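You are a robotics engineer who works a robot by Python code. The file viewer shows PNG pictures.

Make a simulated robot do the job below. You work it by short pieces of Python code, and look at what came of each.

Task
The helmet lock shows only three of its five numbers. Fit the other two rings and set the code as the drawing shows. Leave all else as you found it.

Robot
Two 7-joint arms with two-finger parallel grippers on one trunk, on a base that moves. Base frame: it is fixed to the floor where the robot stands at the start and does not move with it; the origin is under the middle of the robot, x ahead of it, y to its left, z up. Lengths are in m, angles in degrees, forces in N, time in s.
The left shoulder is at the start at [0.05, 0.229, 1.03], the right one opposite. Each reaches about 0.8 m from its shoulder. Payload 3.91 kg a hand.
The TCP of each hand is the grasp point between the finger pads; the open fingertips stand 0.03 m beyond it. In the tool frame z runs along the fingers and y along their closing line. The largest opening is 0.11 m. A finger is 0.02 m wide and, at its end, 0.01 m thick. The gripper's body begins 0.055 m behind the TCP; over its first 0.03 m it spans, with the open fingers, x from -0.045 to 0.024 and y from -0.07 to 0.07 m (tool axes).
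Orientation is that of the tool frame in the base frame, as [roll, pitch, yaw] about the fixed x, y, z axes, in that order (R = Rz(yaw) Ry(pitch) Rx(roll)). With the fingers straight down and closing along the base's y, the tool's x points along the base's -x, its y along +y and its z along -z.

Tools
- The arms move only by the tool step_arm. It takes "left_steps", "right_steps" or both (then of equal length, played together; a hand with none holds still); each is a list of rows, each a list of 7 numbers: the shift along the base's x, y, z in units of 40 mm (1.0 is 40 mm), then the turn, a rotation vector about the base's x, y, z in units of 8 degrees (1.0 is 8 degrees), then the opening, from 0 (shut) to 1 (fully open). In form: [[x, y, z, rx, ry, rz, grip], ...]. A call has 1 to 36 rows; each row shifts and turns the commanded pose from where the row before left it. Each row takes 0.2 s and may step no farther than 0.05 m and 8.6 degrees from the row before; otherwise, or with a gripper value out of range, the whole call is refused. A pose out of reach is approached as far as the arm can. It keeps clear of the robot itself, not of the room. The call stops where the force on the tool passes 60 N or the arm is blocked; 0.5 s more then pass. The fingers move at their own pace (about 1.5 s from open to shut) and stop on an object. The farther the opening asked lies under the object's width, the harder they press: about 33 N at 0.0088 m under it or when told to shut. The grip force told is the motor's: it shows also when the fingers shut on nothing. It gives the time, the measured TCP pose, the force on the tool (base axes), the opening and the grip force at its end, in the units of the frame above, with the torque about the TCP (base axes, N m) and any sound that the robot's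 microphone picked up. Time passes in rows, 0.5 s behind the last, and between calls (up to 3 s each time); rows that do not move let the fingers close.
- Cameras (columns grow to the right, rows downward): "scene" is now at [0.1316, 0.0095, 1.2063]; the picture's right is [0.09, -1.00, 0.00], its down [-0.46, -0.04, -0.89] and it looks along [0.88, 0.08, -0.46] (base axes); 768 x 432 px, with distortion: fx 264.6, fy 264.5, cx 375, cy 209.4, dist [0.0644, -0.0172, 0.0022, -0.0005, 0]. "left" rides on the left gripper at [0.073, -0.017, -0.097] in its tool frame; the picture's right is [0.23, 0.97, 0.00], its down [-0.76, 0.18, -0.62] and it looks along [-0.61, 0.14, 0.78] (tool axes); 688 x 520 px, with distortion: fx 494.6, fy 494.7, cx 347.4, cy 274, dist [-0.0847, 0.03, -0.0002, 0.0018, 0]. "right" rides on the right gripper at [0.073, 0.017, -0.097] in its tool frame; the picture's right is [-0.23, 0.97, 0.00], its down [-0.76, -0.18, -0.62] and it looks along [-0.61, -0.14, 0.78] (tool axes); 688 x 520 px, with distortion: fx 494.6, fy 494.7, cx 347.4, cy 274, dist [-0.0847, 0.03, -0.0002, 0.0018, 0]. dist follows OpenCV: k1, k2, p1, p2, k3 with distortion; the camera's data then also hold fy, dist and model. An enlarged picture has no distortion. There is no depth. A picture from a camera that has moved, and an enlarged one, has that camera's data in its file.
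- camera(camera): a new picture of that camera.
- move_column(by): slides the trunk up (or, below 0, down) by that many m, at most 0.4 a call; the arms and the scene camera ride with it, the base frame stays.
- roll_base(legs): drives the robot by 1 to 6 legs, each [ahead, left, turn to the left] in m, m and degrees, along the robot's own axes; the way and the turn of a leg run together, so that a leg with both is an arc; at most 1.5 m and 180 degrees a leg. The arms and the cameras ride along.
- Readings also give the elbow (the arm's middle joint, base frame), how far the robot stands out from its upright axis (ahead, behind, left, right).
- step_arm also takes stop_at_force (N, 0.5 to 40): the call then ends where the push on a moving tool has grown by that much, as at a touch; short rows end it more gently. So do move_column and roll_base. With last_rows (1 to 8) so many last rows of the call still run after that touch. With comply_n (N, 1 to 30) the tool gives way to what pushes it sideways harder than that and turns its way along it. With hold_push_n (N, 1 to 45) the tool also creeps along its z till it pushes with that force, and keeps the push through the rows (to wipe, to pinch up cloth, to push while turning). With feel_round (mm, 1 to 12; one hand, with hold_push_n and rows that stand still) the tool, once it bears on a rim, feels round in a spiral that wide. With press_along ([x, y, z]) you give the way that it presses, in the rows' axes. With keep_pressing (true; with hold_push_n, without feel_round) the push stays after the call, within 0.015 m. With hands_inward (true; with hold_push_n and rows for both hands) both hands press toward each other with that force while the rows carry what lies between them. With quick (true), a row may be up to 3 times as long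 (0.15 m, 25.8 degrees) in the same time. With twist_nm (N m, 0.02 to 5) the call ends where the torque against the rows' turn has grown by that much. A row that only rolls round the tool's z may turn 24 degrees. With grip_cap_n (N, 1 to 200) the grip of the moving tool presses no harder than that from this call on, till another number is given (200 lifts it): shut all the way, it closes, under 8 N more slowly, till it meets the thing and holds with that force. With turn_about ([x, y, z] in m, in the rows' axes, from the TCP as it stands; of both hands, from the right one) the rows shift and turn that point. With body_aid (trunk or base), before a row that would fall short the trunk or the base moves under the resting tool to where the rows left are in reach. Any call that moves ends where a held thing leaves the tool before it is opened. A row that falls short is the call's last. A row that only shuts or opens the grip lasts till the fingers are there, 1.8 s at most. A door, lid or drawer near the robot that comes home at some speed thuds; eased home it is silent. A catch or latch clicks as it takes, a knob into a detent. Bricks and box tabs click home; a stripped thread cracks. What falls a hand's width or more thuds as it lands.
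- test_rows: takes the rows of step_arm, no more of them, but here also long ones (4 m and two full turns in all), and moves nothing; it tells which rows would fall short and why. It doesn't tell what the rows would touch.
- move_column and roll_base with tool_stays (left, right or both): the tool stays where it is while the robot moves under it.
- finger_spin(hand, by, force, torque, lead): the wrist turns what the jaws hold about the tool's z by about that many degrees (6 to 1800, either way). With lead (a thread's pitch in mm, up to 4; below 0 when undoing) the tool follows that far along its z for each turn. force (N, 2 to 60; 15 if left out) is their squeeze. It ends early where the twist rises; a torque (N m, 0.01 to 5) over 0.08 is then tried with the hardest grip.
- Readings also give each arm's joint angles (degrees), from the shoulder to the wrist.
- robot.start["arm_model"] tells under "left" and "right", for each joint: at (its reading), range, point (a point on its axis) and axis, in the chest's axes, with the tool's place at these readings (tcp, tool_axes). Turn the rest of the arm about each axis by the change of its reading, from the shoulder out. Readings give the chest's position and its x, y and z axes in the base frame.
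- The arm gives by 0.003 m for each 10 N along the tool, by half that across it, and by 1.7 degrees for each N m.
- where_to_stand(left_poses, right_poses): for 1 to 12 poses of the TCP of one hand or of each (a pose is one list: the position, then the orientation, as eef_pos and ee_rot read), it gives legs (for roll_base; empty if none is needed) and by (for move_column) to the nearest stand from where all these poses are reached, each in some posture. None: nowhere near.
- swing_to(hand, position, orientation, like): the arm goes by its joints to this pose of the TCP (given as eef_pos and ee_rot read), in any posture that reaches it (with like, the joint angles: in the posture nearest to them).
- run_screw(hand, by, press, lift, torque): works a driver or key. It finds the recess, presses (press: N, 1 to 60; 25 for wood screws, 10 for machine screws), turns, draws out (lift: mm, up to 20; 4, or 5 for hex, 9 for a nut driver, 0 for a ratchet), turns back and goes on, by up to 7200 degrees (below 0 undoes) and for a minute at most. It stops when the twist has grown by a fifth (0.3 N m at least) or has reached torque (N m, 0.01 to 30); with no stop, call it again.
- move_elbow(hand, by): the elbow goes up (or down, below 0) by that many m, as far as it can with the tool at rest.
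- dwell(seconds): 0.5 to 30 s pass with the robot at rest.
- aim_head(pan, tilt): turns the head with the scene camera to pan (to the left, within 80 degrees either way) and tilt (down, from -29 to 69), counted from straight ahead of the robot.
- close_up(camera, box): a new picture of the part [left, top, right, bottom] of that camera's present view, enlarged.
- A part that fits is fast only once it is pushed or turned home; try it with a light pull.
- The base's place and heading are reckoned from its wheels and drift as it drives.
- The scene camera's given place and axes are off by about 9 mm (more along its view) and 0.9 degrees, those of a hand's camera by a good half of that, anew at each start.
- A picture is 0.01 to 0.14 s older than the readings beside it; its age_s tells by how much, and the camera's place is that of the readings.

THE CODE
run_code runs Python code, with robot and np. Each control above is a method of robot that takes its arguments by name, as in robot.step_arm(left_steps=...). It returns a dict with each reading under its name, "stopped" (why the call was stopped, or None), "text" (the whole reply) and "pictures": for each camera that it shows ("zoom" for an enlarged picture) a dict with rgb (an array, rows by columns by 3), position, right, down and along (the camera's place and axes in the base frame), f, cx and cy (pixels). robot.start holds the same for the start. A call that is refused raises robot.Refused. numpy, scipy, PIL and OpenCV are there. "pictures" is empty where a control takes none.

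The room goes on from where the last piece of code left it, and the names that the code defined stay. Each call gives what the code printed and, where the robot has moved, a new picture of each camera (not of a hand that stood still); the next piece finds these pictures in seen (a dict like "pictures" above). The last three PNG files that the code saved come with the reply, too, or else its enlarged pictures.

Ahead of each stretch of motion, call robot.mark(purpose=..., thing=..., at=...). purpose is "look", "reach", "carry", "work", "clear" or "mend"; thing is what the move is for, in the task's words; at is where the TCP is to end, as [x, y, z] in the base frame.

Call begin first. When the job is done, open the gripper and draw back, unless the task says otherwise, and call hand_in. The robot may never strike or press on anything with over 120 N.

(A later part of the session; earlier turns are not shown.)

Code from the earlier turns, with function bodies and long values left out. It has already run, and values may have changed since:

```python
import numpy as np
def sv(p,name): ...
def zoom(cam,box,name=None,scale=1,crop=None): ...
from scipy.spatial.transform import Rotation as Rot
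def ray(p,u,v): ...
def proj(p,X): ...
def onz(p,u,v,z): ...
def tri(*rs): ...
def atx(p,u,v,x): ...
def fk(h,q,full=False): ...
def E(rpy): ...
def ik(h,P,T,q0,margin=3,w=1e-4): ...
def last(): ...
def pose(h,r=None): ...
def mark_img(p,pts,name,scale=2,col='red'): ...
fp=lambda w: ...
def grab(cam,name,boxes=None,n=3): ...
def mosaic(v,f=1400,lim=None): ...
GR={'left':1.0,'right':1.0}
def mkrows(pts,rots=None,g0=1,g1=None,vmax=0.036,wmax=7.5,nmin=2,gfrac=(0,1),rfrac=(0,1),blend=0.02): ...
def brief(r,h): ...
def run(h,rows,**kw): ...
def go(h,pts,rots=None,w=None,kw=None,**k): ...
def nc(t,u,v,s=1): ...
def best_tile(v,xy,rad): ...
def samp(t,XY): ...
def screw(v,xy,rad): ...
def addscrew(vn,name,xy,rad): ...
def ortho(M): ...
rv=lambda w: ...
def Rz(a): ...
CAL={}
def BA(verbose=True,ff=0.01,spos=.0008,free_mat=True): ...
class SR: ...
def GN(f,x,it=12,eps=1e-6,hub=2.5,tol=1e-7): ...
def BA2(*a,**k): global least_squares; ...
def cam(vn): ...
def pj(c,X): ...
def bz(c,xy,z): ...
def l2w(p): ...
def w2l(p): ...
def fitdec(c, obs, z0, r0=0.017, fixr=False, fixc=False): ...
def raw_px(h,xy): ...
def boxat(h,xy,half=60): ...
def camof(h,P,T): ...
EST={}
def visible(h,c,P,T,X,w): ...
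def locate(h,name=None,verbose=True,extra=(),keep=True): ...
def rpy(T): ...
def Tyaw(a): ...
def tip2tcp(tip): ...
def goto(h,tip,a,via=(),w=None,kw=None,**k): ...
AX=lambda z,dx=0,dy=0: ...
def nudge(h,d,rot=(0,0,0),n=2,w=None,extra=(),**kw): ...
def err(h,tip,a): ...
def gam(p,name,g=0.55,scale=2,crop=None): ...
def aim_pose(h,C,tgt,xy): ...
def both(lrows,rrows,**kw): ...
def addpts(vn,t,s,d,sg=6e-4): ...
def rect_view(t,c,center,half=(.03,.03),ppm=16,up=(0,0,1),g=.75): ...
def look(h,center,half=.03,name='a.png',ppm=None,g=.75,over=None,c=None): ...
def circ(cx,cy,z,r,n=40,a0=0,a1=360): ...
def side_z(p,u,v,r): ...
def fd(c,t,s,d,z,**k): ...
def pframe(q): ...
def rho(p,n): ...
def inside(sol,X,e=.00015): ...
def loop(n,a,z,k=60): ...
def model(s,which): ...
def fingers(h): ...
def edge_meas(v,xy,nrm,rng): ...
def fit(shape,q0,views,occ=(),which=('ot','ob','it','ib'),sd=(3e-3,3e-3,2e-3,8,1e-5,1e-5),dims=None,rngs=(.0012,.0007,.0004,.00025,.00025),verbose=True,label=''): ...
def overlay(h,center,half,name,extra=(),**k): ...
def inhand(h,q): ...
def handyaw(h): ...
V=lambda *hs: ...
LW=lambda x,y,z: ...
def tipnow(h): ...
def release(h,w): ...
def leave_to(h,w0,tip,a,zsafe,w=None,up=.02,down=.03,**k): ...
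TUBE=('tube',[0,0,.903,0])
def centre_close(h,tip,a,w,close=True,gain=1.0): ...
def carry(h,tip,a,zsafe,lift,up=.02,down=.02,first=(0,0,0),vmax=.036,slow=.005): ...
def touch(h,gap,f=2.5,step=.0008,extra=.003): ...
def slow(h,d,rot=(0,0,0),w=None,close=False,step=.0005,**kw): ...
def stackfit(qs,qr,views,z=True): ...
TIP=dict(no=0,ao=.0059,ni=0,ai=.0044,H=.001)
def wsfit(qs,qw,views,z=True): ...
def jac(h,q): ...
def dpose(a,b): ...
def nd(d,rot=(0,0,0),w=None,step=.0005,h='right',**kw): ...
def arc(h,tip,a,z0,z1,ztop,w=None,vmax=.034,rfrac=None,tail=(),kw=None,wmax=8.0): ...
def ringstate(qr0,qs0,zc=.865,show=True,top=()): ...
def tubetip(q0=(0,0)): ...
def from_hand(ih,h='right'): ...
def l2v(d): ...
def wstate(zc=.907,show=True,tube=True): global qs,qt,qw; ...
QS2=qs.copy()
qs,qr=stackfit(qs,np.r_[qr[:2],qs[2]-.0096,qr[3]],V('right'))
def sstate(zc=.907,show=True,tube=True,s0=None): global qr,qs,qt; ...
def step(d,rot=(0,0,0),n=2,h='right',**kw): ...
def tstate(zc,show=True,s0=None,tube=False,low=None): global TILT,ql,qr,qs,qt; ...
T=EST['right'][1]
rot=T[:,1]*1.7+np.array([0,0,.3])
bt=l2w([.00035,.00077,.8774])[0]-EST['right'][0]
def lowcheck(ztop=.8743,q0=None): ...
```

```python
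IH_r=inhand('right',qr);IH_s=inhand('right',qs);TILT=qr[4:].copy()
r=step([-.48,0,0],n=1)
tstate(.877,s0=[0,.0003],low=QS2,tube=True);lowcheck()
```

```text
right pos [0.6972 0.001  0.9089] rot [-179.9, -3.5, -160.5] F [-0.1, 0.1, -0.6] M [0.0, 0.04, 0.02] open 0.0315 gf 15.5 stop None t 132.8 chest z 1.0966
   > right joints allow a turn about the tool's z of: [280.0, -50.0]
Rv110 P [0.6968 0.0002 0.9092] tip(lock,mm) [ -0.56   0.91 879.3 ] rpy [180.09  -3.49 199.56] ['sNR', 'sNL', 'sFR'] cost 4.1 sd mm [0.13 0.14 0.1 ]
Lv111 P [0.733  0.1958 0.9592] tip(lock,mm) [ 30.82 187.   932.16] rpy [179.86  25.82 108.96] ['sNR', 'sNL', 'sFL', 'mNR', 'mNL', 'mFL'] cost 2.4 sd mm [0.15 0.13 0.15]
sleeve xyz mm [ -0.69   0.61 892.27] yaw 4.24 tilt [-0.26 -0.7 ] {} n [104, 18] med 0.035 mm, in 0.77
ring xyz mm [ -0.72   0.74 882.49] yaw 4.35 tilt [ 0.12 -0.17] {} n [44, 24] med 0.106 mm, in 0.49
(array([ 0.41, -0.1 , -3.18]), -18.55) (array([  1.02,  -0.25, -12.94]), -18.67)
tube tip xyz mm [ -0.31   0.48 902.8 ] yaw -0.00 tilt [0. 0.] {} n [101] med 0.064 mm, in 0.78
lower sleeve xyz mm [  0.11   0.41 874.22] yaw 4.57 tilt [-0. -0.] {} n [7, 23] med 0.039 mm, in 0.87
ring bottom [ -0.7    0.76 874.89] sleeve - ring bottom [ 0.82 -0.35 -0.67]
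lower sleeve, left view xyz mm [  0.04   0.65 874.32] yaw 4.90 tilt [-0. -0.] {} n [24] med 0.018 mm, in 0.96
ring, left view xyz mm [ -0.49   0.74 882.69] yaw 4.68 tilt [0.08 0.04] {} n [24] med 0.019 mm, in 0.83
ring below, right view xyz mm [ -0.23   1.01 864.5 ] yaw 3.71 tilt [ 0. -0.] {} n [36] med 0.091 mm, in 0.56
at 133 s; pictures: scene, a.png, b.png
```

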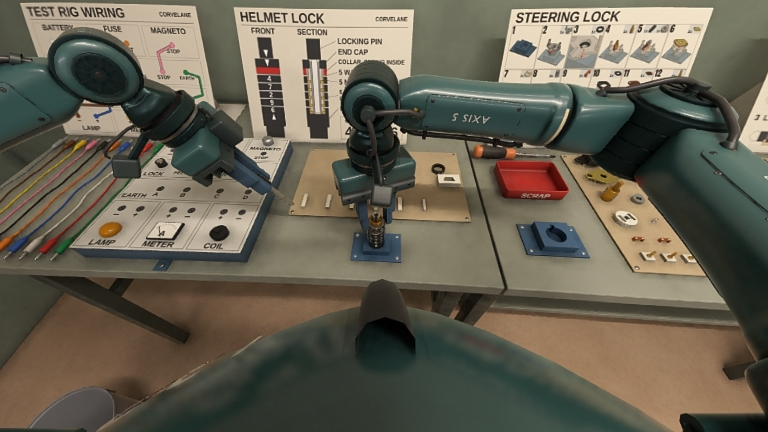

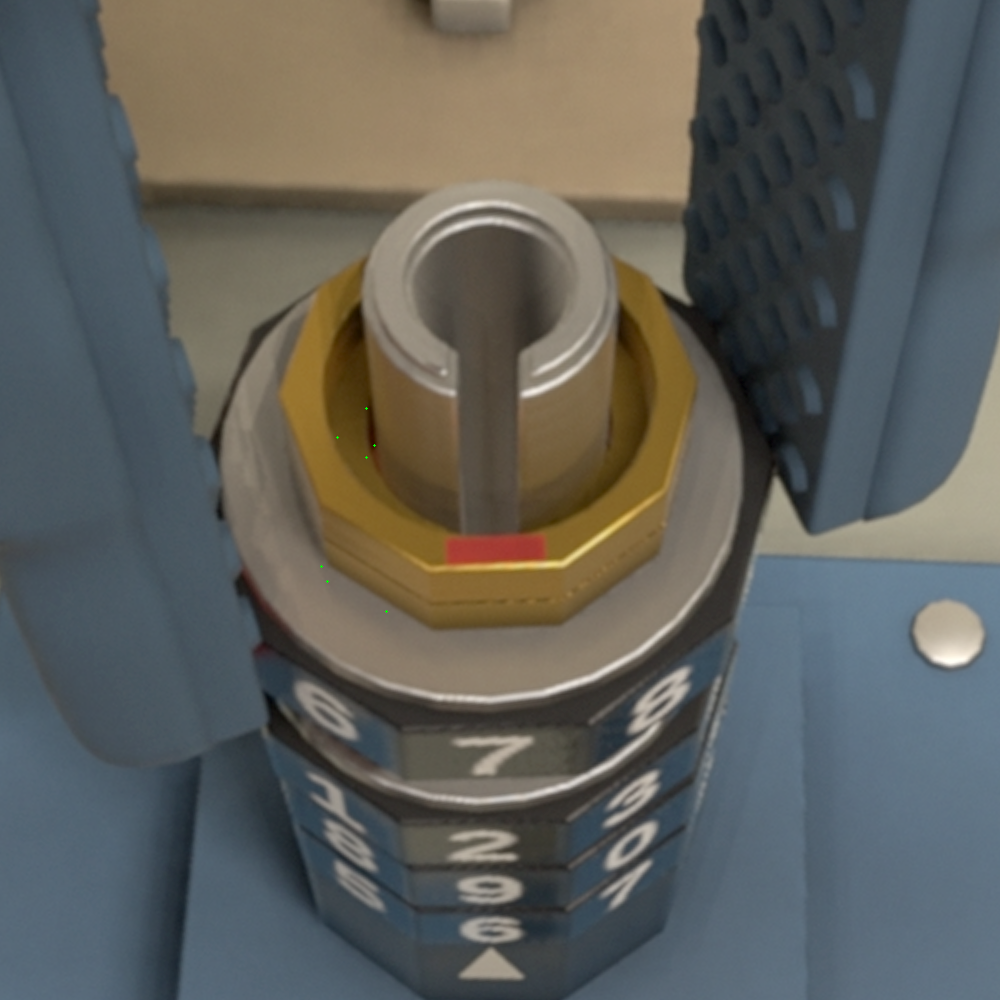

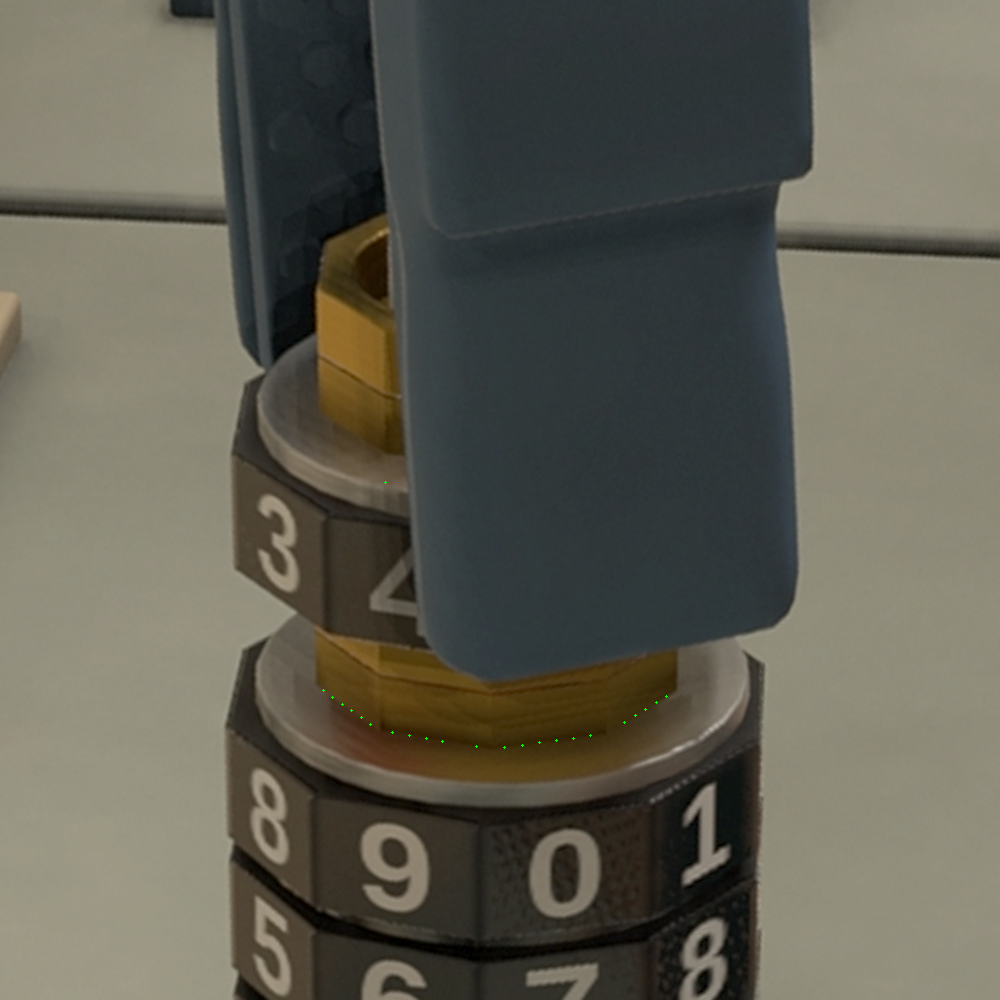

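```python
r=step([.33,-.08,0],n=1)
tstate(.877,s0=[0,.0003],low=QS2,tube=True);lowcheck()
```

```text
right pos [ 0.698  -0.0001  0.9101] rot [-179.9, -3.5, -160.5] F [0.1, -0.1, 0.0] M [-0.01, 0.06, 0.03] open 0.0315 gf 16.0 stop None t 133.5 chest z 1.0966
   > right joints allow a turn about the tool's z of: [280.0, -50.0]
Rv112 P [ 0.6976 -0.0007  0.9101] tip(lock,mm) [  0.26   0.06 880.2 ] rpy [180.01  -3.52 199.57] ['sNR', 'sNL', 'sFR', 'mNL'] cost 1.7 sd mm [0.12 0.1  0.09]
Lv113 P [0.733  0.1959 0.9591] tip(lock,mm) [ 30.81 187.08 932.14] rpy [179.85  25.82 108.96] ['sNR', 'sNL', 'sFL', 'mNL', 'mFL'] cost 2.6 sd mm [0.15 0.15 0.16]
sleeve xyz mm [  0.06   0.07 893.03] yaw 4.42 tilt [-0.17 -0.54] {} n [105, 17] med 0.034 mm, in 0.76
ring xyz mm [  0.13  -0.04 883.31] yaw 4.35 tilt [ 0.17 -0.02] {} n [47, 24] med 0.090 mm, in 0.52
(array([ 0.36, -0.05, -3.1 ]), -18.56) (array([  0.97,   0.08, -12.8 ]), -18.49)
tube tip xyz mm [ -0.12   0.31 902.8 ] yaw -0.00 tilt [0. 0.] {} n [104] med 0.058 mm, in 0.79
lower sleeve xyz mm [  0.09   0.53 874.28] yaw 4.64 tilt [-0. -0.] {} n [5, 20] med 0.019 mm, in 0.92
ring bottom [  0.13  -0.02 875.71] sleeve - ring bottom [-0.04  0.55 -1.43]
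lower sleeve, left view xyz mm [  0.06   0.65 874.32] yaw 4.88 tilt [-0. -0.] {} n [20] med 0.009 mm, in 1.00
ring, left view xyz mm [  0.32  -0.05 883.48] yaw 4.72 tilt [0.1  0.12] {} n [24] med 0.021 mm, in 0.92
ring below, right view xyz mm [ -0.12   0.93 864.5 ] yaw 3.67 tilt [ 0. -0.] {} n [38] med 0.073 mm, in 0.55
at 133 s; pictures: scene, a.png, b.png
```

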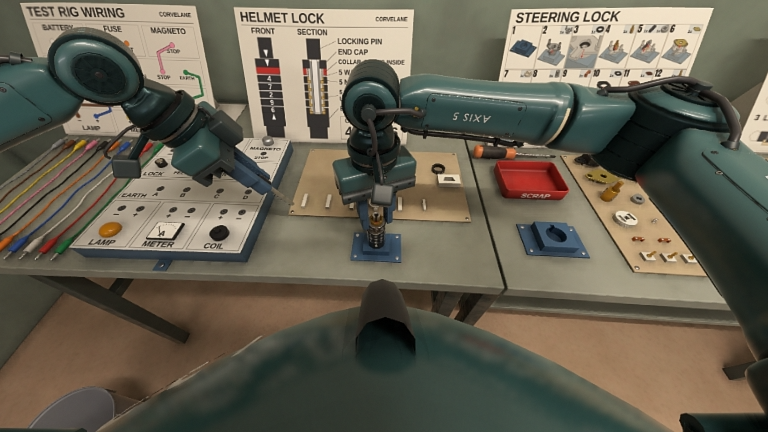

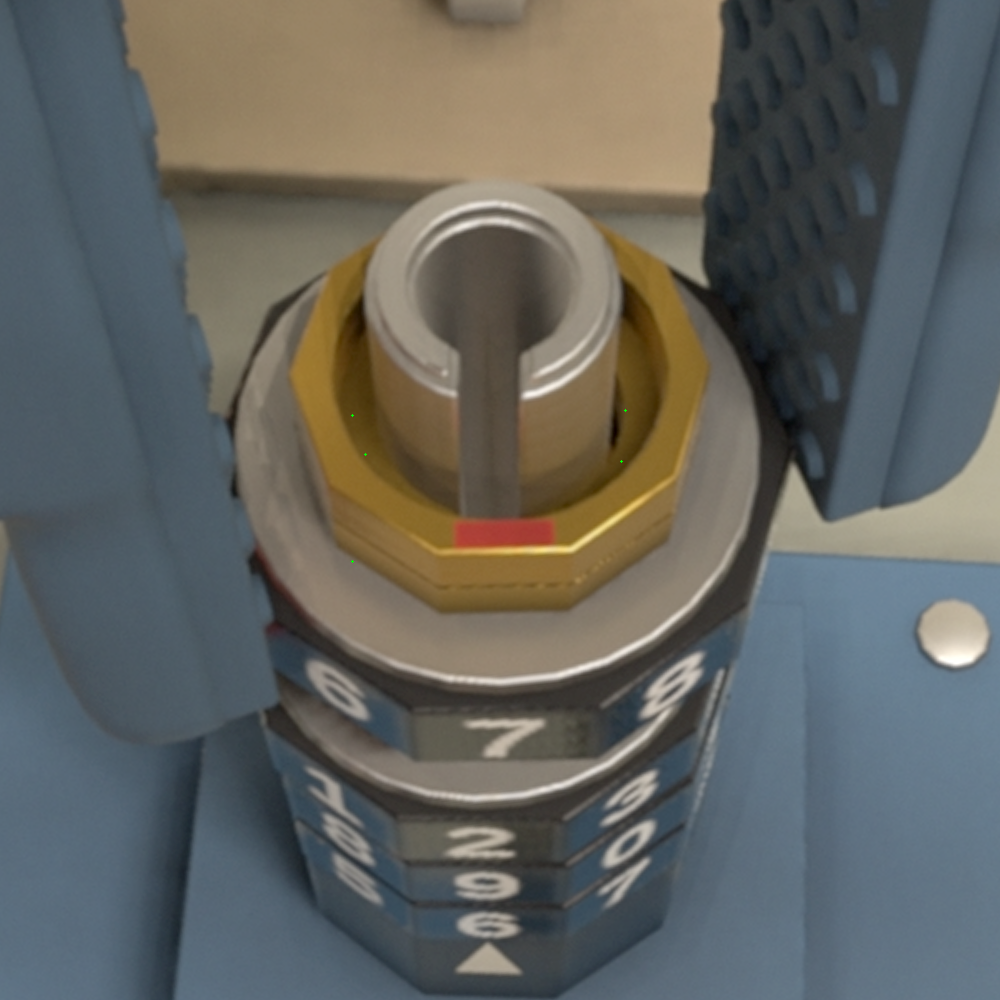

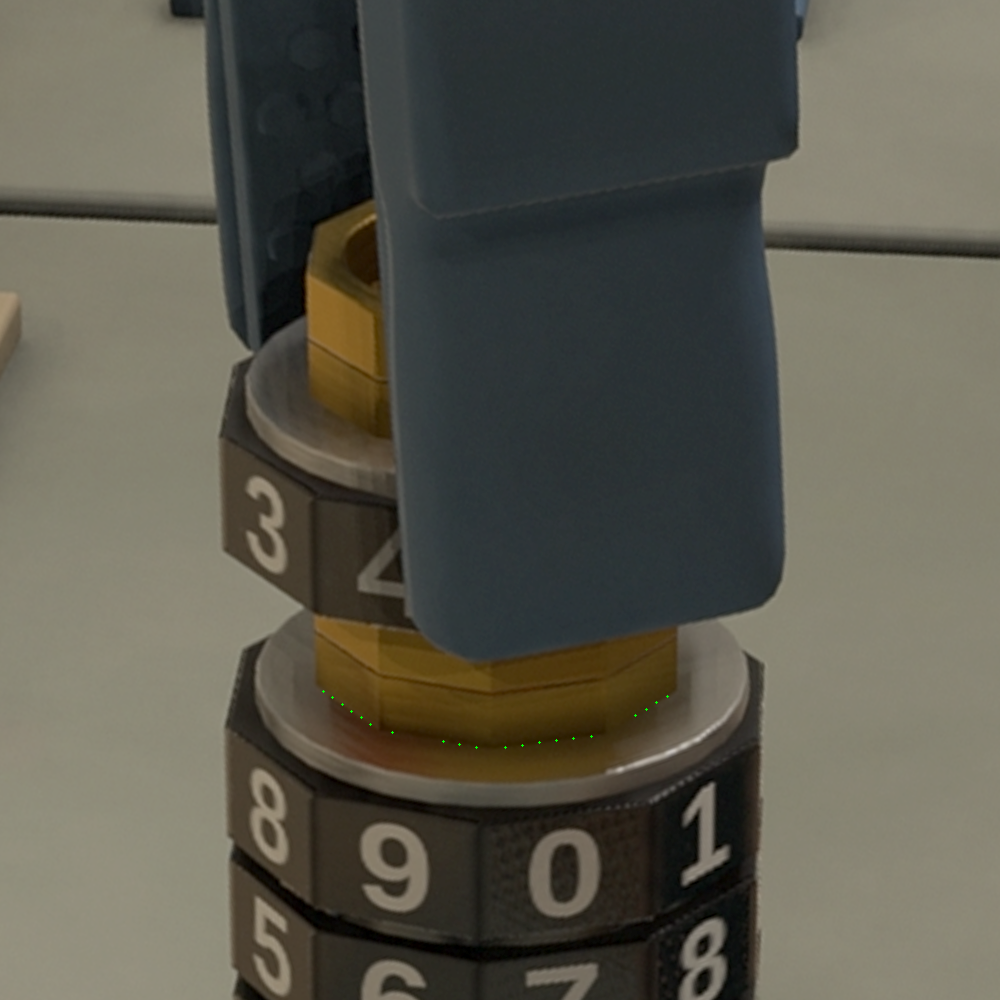

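```python
r=step([.05,.22,-1.2],n=1) if False else None
g=GR['right'];d0=l2v([.00005,.00022,-.0008])
rows=[[*map(float,d0/.04),0,0,0,g]]+[[0,0,-.0012/.04,0,0,0,g]]*9
r=run('right',rows,stop_at_force=3.5)
tstate(.872,s0=[0,.0003],tube=True)
```

```text
right pos [0.697  0.0007 0.9006] rot [-179.9, -3.5, -160.5] F [-0.3, 1.3, -0.1] M [0.04, -0.05, -0.01] open 0.0315 gf 15.6 stop stopped in row 10 (right hand): the force on the tool changed by as much as was asked; the commanded pose now lies on the row's line, as far along as the tool got t 136.0 chest z 1.0966
   > right joints allow a turn about the tool's z of: [290.0, -50.0]
   > stopped in row 10 (right hand): the force on the tool changed by as much as was asked; the commanded pose now lies on the row's line, as far along as the tool got
Rv114 P [0.6973 0.0005 0.9007] tip(lock,mm) [ -0.11   1.27 870.73] rpy [180.08  -3.55 199.53] ['sNR', 'sNL', 'sFR'] cost 0.8 sd mm [0.12 0.13 0.1 ]
Lv115 P [0.7329 0.1958 0.9591] tip(lock,mm) [ 30.79 187.02 932.08] rpy [179.87  25.82 108.96] ['sNR', 'sNL', 'sFL', 'mNR', 'mNL', 'mFL'] cost 2.5 sd mm [0.15 0.13 0.15]
sleeve xyz mm [ -0.35   0.69 883.68] yaw 4.25 tilt [-0.08 -0.69] {} n [102, 15] med 0.028 mm, in 0.79
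ring xyz mm [ -0.15   1.08 873.63] yaw 4.81 tilt [ 0.91 -1.03] {} n [48, 24] med 0.083 mm, in 0.57
(array([ 0.29, -0.16, -2.89]), -18.07) (array([  1.25,  -0.46, -12.9 ]), -18.63)
tube tip xyz mm [  0.01   0.54 902.8 ] yaw -0.00 tilt [0. 0.] {} n [108] med 0.044 mm, in 0.81
at 136 s; pictures: scene, right, a.png, b.png
```

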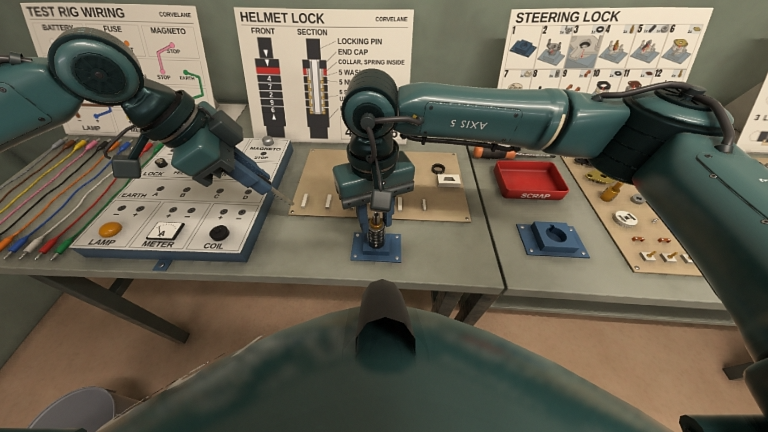

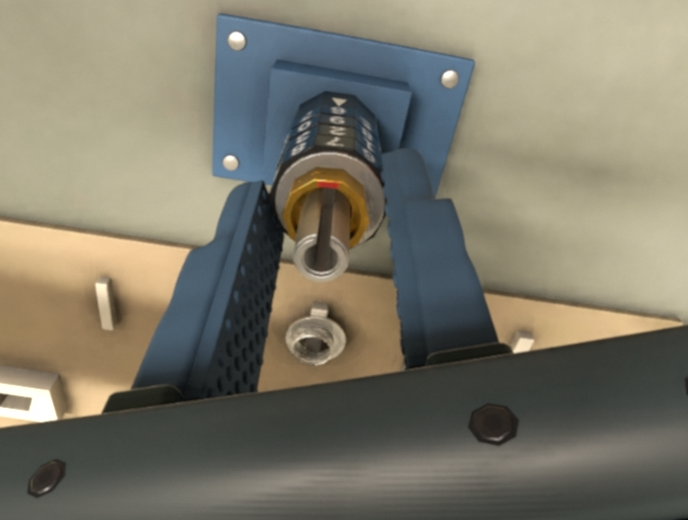

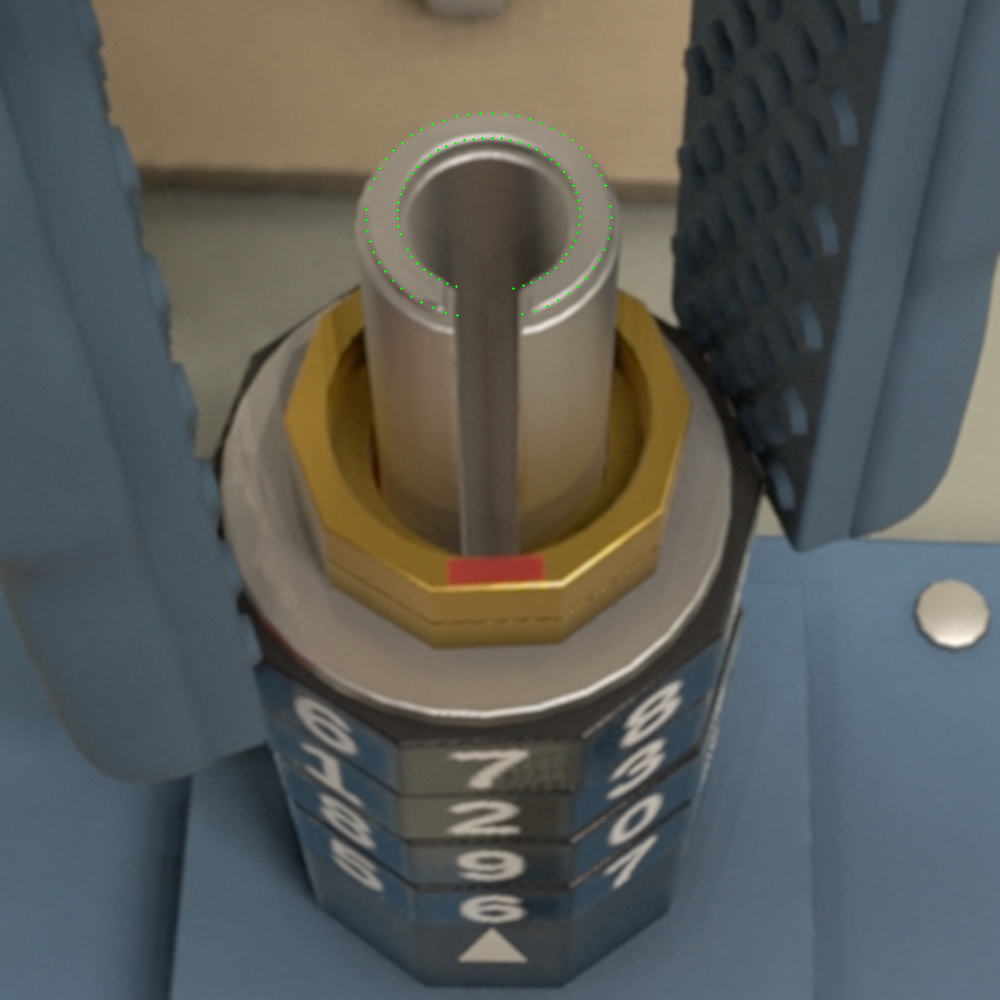

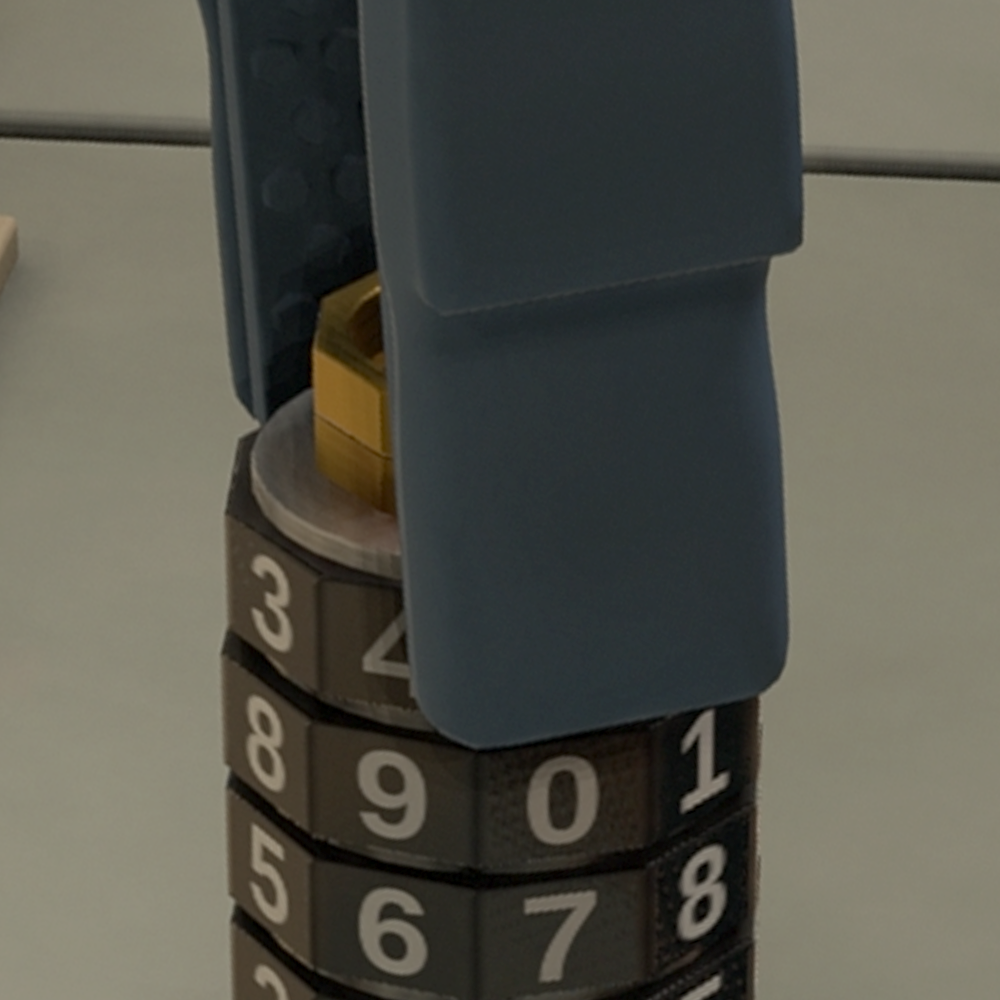

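```python
robot.mark(purpose='clear',thing='number ring (7)',at=list(map(float,tip2tcp(AX(.912)))))
release('right',.045)
v=locate('right');vL=locate('left');c=AX(.879)
look('right',c,.03,None);look('left',c,.03,None);F=fingers('right')
QS1=fit('sleeve',[-.0003,.0007,.8838,4.3],V('right','left'),occ=[TUBE,F],which=('ot','ob','it'),sd=(1e-3,1e-3,5e-4,3),rngs=(.0007,.0004,.00025,.00025))
qw2=fit('washer',[-.0003,.0012,QS1[2]-.008,0],V('right','left'),occ=[TUBE,F,('sleeve',QS1)],which=('ot','ob'),sd=(1e-3,1e-3,1e-4,1e-3),rngs=(.0009,.0006,.0004,.00025,.00025))
qt=fit(TIP,[-.0001,.0003,.9028,0],V('right'),which=('ot','it'),sd=(1e-3,1e-3,1e-5,1e-3),rngs=(.0006,.0004,.0003,.0002),label='tube tip')
look('right',c,.03,'a.png')
qB=fit('ring',[.2283,-.1407,.8122,4],['Rv89','Rv91'],occ=[('fing',*CAL['C']['Rv89'][2:],.0454)],sd=(3e-3,3e-3,1e-4,8),rngs=(.002,.0012,.0007,.0005))
for a in (22,-14):
    P,T=EST['right'][:2];d=tip2tcp(LW(.2283,-.1407,.8085))-P;rr=np.degrees(Rot.from_matrix(Tyaw(a)@T.T).as_rotvec())
    print(a,robot.test_rows(right_steps=[[0,0,1.5,0,0,0,.4],[d[0]/.04,d[1]/.04,-1,*(rr/8),.4],[0,0,d[2]/.04-.5,0,0,0,.4]])['text'])
```

```text
right pos [0.697  0.0006 0.9006] rot [-179.9, -3.5, -160.5] F [-0.2, -0.8, 0.2] M [0.0, 0.02, 0.01] open 0.0457 gf 0.1 stop None t 136.6 chest z 1.0966
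   > right joints allow a turn about the tool's z of: [290.0, -50.0]
Rv116 P [0.6974 0.0005 0.9005] tip(lock,mm) [ -0.06   1.22 870.61] rpy [180.05  -3.58 199.51] ['sNR', 'sNL', 'sFR'] cost 2.0 sd mm [0.12 0.13 0.1 ]
Lv117 P [0.733  0.1958 0.9592] tip(lock,mm) [ 30.86 187.03 932.21] rpy [179.85  25.82 108.95] ['sNR', 'sNL', 'sFL', 'mNR', 'mNL', 'mFL'] cost 2.8 sd mm [0.15 0.13 0.15]
sleeve xyz mm [ -0.5    0.52 883.73] yaw 4.17 tilt [ 0. -0.] {} n [103, 25] med 0.051 mm, in 0.76
washer xyz mm [ -0.6    1.28 875.86] yaw 0.00 tilt [-0. -0.] {} n [64, 26] med 0.108 mm, in 0.49
tube tip xyz mm [ -0.17   0.45 902.8 ] yaw -0.00 tilt [0. 0.] {} n [104] med 0.051 mm, in 0.79
ring xyz mm [ 228.95 -141.31  811.65] yaw 2.71 tilt [-0.  0.] {} n [155, 156] med 0.107 mm, in 0.48
22 every row is in reach
-14 every row is in reach
at 137 s; pictures: scene, right, a.png
```

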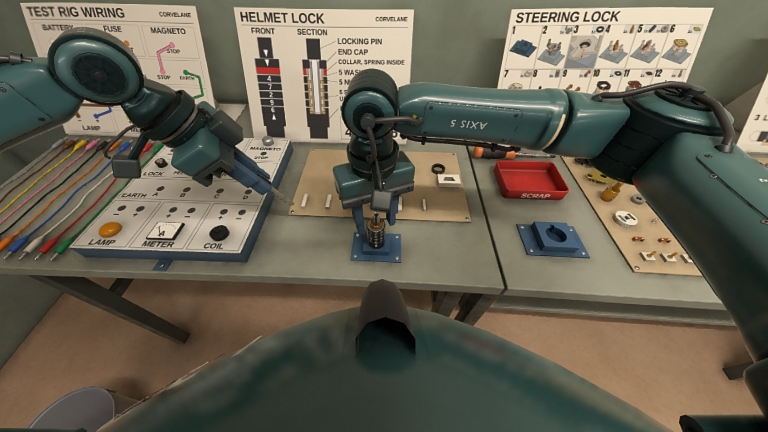

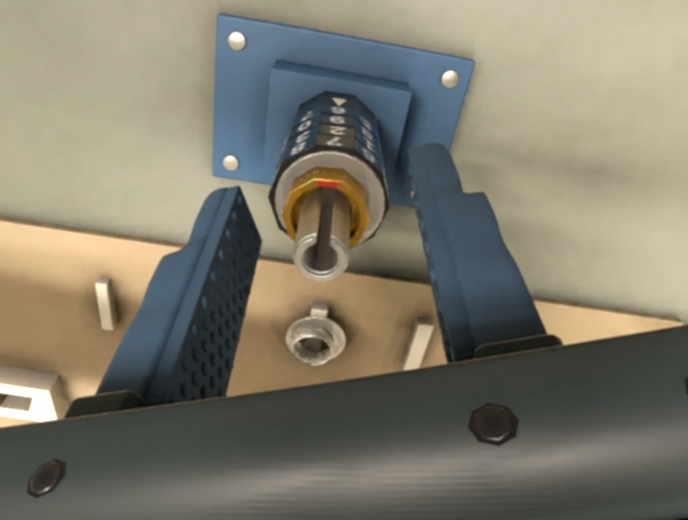

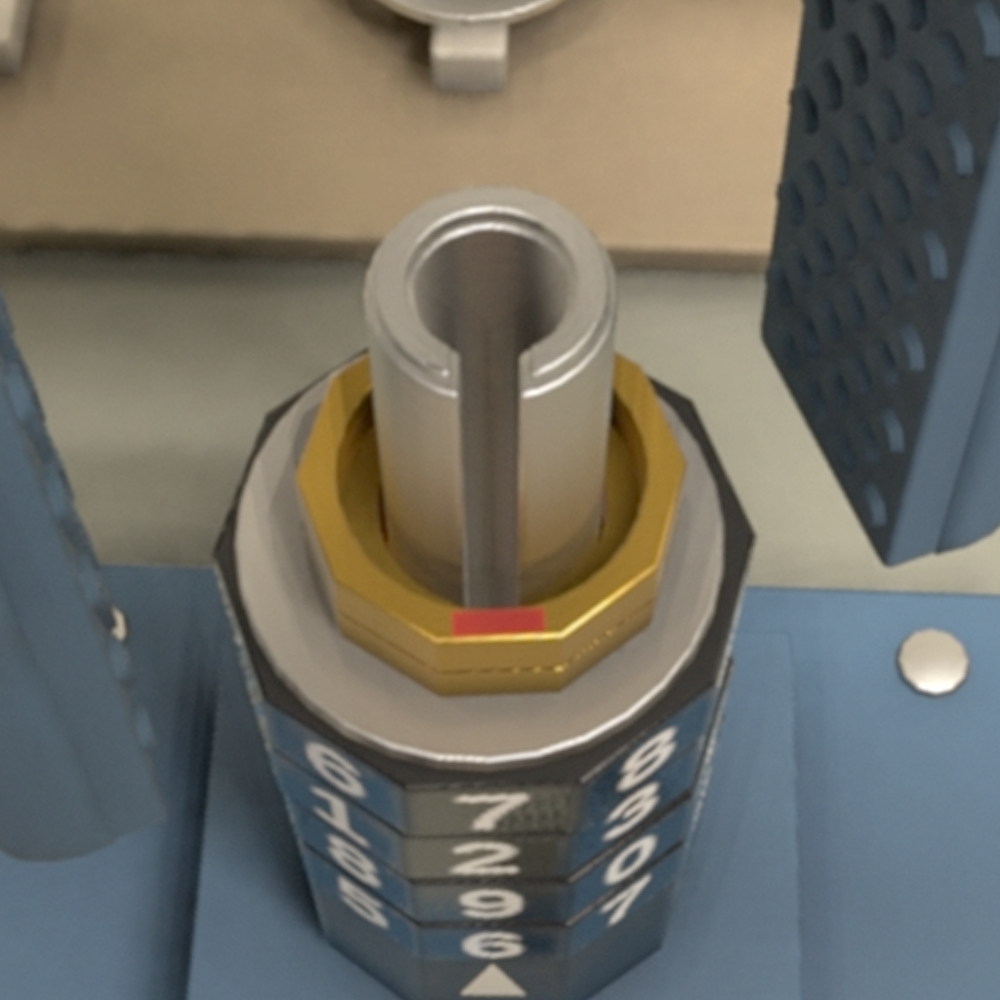

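```python
tgt=LW(.2286,-.1410,.8078)
robot.mark(purpose='reach',thing='loose number ring (4)',at=list(map(float,tip2tcp(tgt))))
r=arc('right',tgt,20.8,.905,.84,(.945,.915),tail=(.003,.0015))
v=locate('right');c=LW(.2286,-.141,.809)
look('right',c,.03,None)
qr=fit('ring',[.2286,-.141,.8122,2.7],V('right'),occ=[fingers('right')],sd=(2e-3,2e-3,1e-3,5),rngs=(.0015,.0009,.0006,.0004,.00025))
print(inhand('right',qr))
overlay('right',c,.03,'a.png')
```

```text
right pos [ 0.9162 -0.1552  0.8376] rot [179.9, -0.3, -162.7] F [0.1, 1.0, 0.1] M [-0.03, -0.01, 0.0] open 0.0457 gf 0.0 stop None t 140.9 chest z 1.0959
   > right joints allow a turn about the tool's z of: [330.0, -10.0]
Rv118 P [ 0.9157 -0.1557  0.8385] tip(lock,mm) [ 228.51 -141.21  808.46] rpy [179.94  -0.37 197.39] [] cost 2.9 sd mm [0.57 0.57 0.57]
ring xyz mm [ 228.45 -140.46  811.93] yaw 3.08 tilt [-0. -0.] {} n [164] med 0.044 mm, in 0.80
(array([-0.19,  0.73, -3.47]), -17.66)
at 141 s; pictures: scene, right, a.png
```

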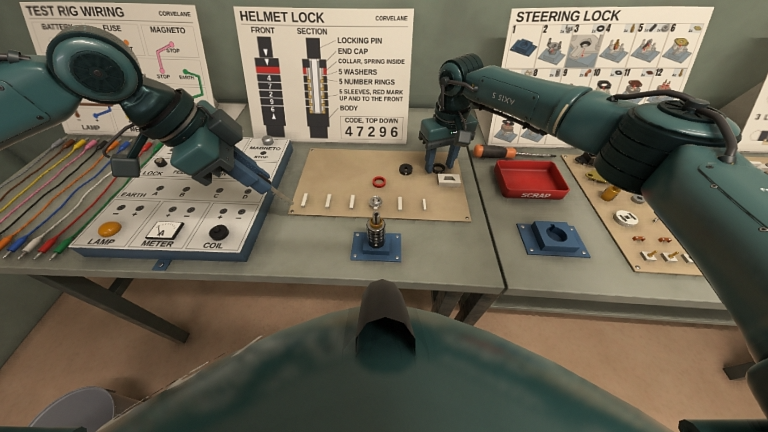

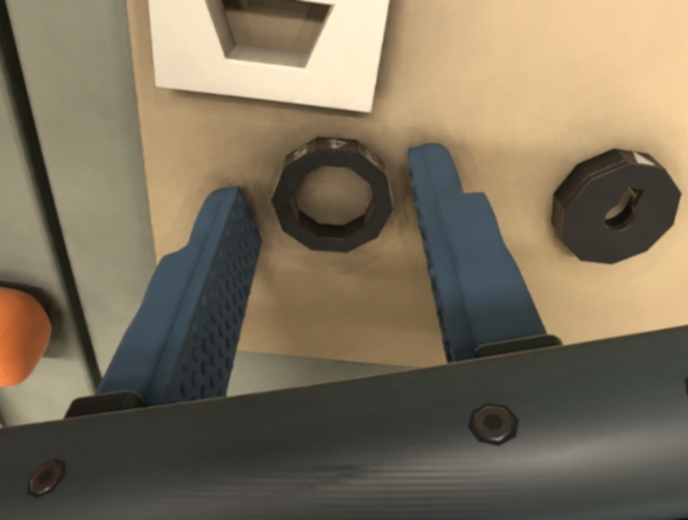

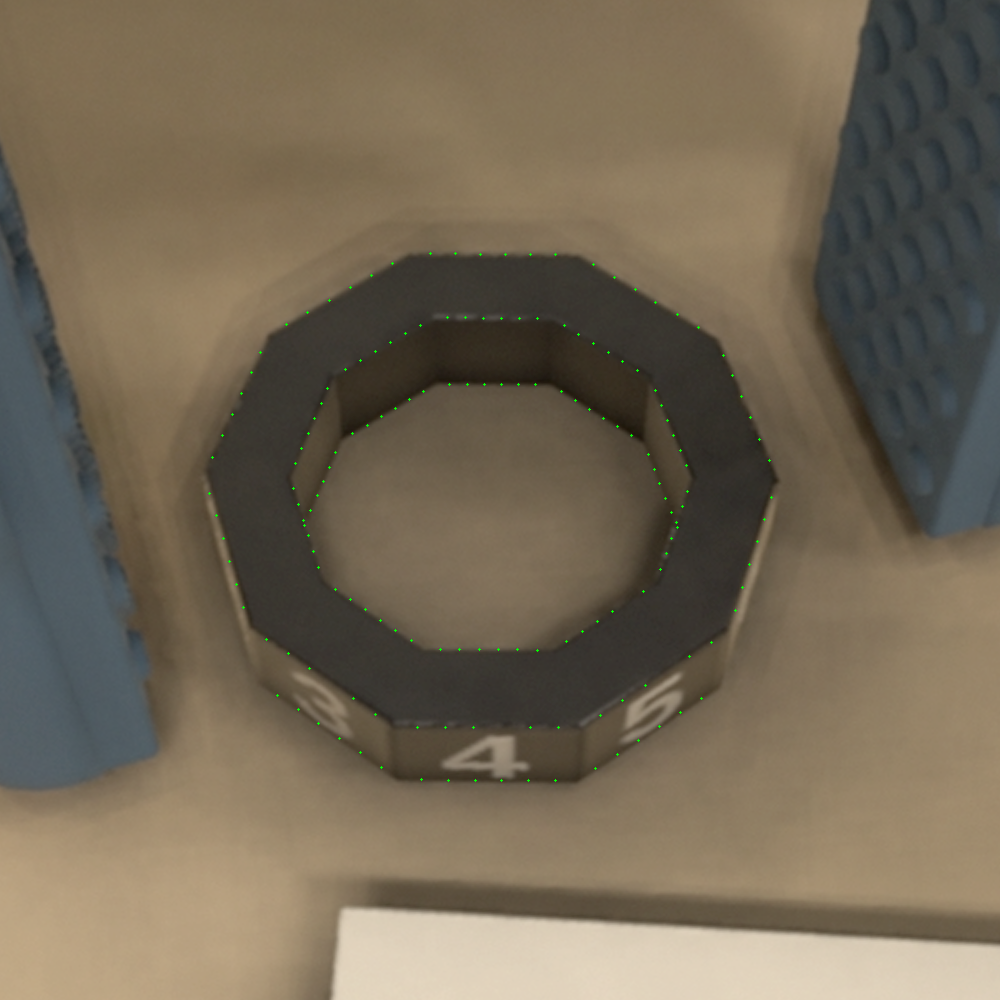

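```python
g=GR['right'];d=l2v([0,.0006,-.0018])
r=run('right',[[*map(float,d/.04),0,0,0,g],[0,0,0,0,0,0,0]],grip_cap_n=200)
v=locate('right');look('right',c,.03,None)
qr=fit('ring',qr,V('right'),occ=[fingers('right')],sd=(2e-3,2e-3,1e-3,5,.02,.02),rngs=(.0015,.0009,.0006,.0004,.00025))
IH_r=inhand('right',qr);print(IH_r)
overlay('right',c,.03,'a.png')
```

```text
right pos [ 0.917  -0.1551  0.8352] rot [180.0, -0.3, -162.5] F [0.3, 0.4, 0.4] M [0.04, 0.0, 0.01] open 0.0316 gf 32.7 stop None t 141.8 chest z 1.0959
   > right joints allow a turn about the tool's z of: [330.0, -10.0]
Rv119 P [ 0.9163 -0.1549  0.8361] tip(lock,mm) [ 229.13 -140.45  806.09] rpy [180.01  -0.26 197.49] [] cost 2.2 sd mm [0.57 0.57 0.57]
ring xyz mm [ 229.18 -140.63  811.97] yaw 2.98 tilt [-0.09 -0.27] {} n [149] med 0.041 mm, in 0.80
(array([ 0.04, -0.19, -5.88]), -17.85)
at 142 s; pictures: scene, right, a.png
```

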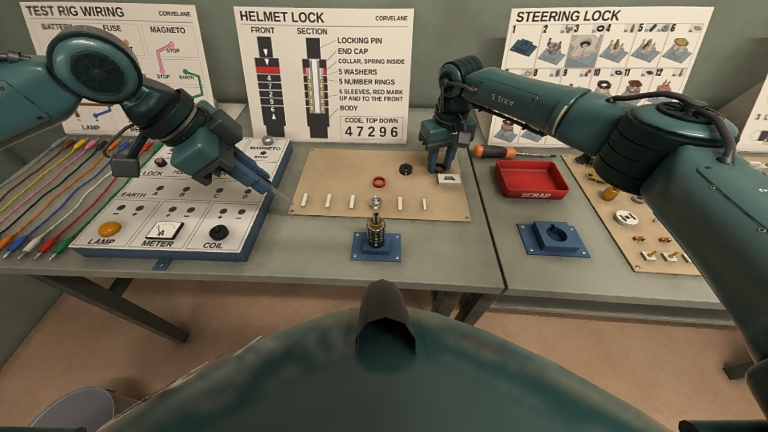

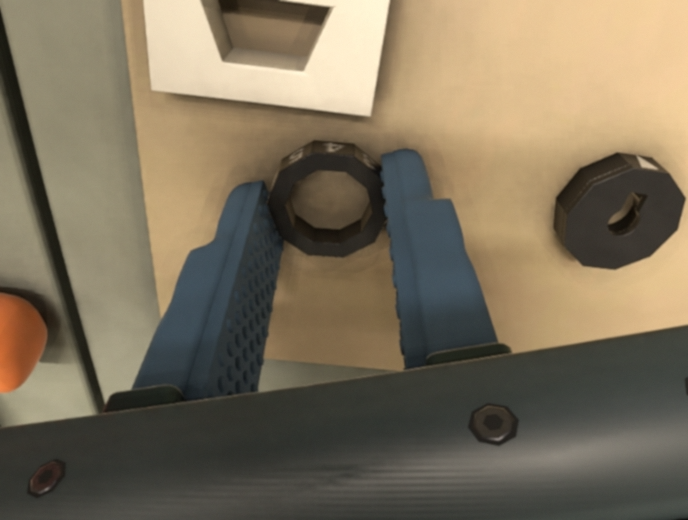

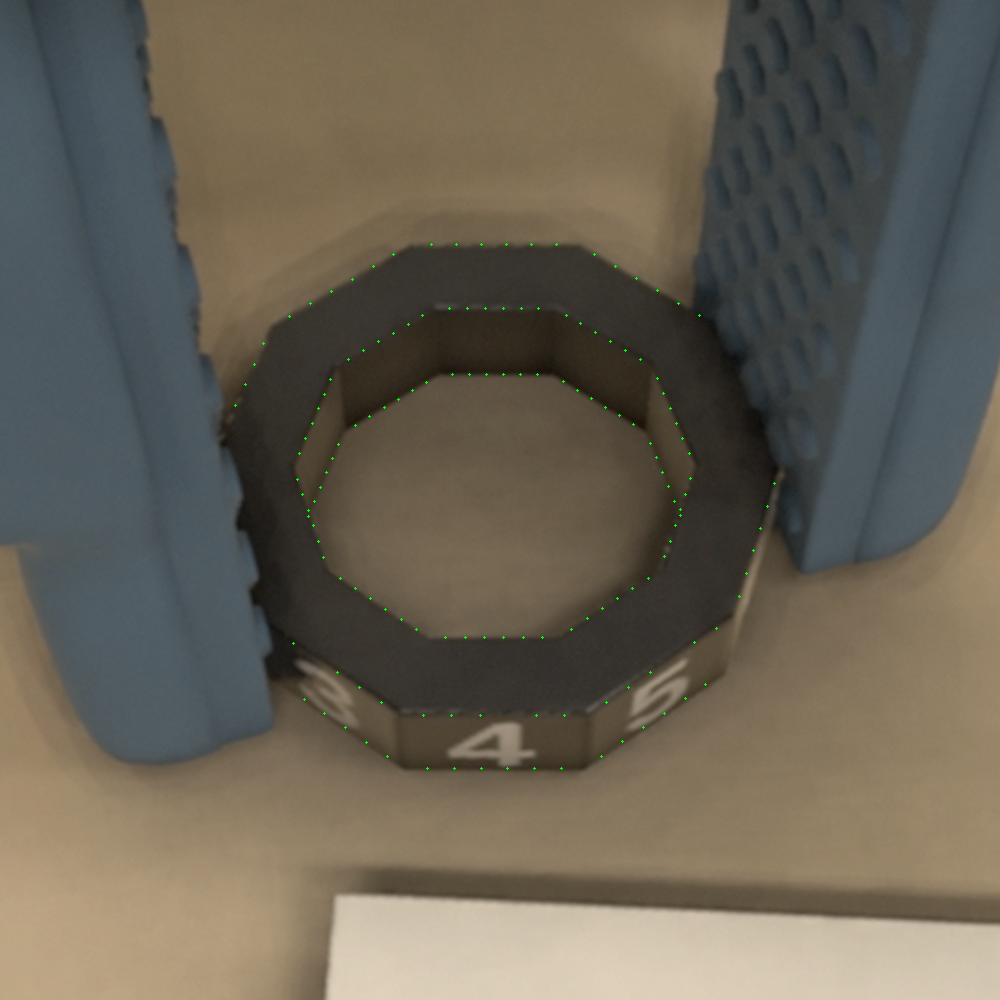

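```python
tgt=AX(.8905,-.0005,.0007)
robot.mark(purpose='carry',thing='loose number ring (4)',at=list(map(float,tip2tcp(AX(.8776)))))
r=arc('right',tgt,22.1,.842,.915,(.925,.945),vmax=.032,rfrac=(.1,.8),tail=(.003,.0015))
def bstate(zc=.887,show=True,low=True):
    global qr,ql,qt,OFF
    v=locate('right');vL=locate('left');c=AX(zc)
    look('right',c,.03,None);look('left',c,.03,None);F=fingers('right')
    qr=fit('ring',from_hand(IH_r),V('right','left'),occ=[TUBE,F],sd=(1e-3,1e-3,1e-3,5,.02,.02),rngs=(.0009,.0006,.0004,.00025,.00025));print(inhand('right',qr))
    qt=fit(TIP,[-.0001,.0003,.9028,0],V('right'),which=('ot','it'),sd=(1e-3,1e-3,1e-5,1e-3),rngs=(.0006,.0004,.0003,.0002),label='tube tip')
    if low:
        qrl=fit('ring',qr,V('left'),occ=[TUBE,F],which=('ot','ob'),sd=(1e-3,1e-4,1e-3,2,.01,.01),rngs=(.0004,.00025,.00025),label='ring, left view')
        qll=fit('sleeve',QS1,V('left'),occ=[TUBE,F,('ring',qr)],which=('ot','ob'),sd=(1e-3,1e-4,1e-4,2),rngs=(.0007,.0004,.00025,.00025),label='sleeve, left view')
        ql=fit('sleeve',QS1,V('right','left'),occ=[TUBE,F,('ring',qr)],which=('ot','ob','it'),sd=(1e-3,1e-3,1e-4,2),rngs=(.0007,.0004,.00025,.00025),label='sleeve')
        o,Rm=pframe(qr);b=w2l(o-Rm[:,2]*.0076)[0];OFF=(b-ql[:3])*1000;print('ring bottom - sleeve',np.round(OFF,2),'left view x',round((qrl[0]-qll[0])*1000,2))
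    if show: overlay('right',c,.03,'a.png');overlay('left',c,.03,'b.png')
bstate()
```

```text
right pos [ 0.6945 -0.0003  0.9209] rot [179.8, 0.2, -161.5] F [-0.1, -0.2, -0.4] M [0.0, -0.01, 0.0] open 0.0311 gf 33.1 stop None t 146.3 chest z 1.0907
   > right joints allow a turn about the tool's z of: [280.0, -60.0]
Rv120 P [ 0.6943 -0.0004  0.9208] tip(lock,mm) [ -1.37   1.02 890.78] rpy [179.83   0.18 198.39] ['sNR', 'sNL', 'sFR', 'mNL'] cost 1.8 sd mm [0.13 0.11 0.1 ]
Lv121 P [0.733  0.1959 0.9592] tip(lock,mm) [ 30.84 187.11 932.17] rpy [179.85  25.82 108.96] ['sNR', 'sNL', 'sFL', 'mNR', 'mNL', 'mFL'] cost 2.8 sd mm [0.15 0.13 0.15]
ring xyz mm [ -1.77   0.81 897.55] yaw 3.75 tilt [-0.11  0.26] {} n [124, 42] med 0.068 mm, in 0.63
(array([ 0.43, -0.02, -6.78]), -17.98)
tube tip xyz mm [  0.     0.27 902.8 ] yaw -0.00 tilt [ 0. -0.] {} n [99] med 0.079 mm, in 0.60
ring, left view xyz mm [ -1.51   0.81 897.64] yaw 3.38 tilt [0.21 0.26] {} n [28] med 0.019 mm, in 0.86
sleeve, left view xyz mm [ -0.35   0.5  883.78] yaw 4.38 tilt [-0. -0.] {} n [33] med 0.019 mm, in 0.94
sleeve xyz mm [ -0.33   0.32 883.7 ] yaw 4.10 tilt [-0. -0.] {} n [29, 41] med 0.034 mm, in 0.79
ring bottom - sleeve [-1.48  0.48  6.26] left view x -1.16
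at 146 s; pictures: scene, right, a.png, b.png
```

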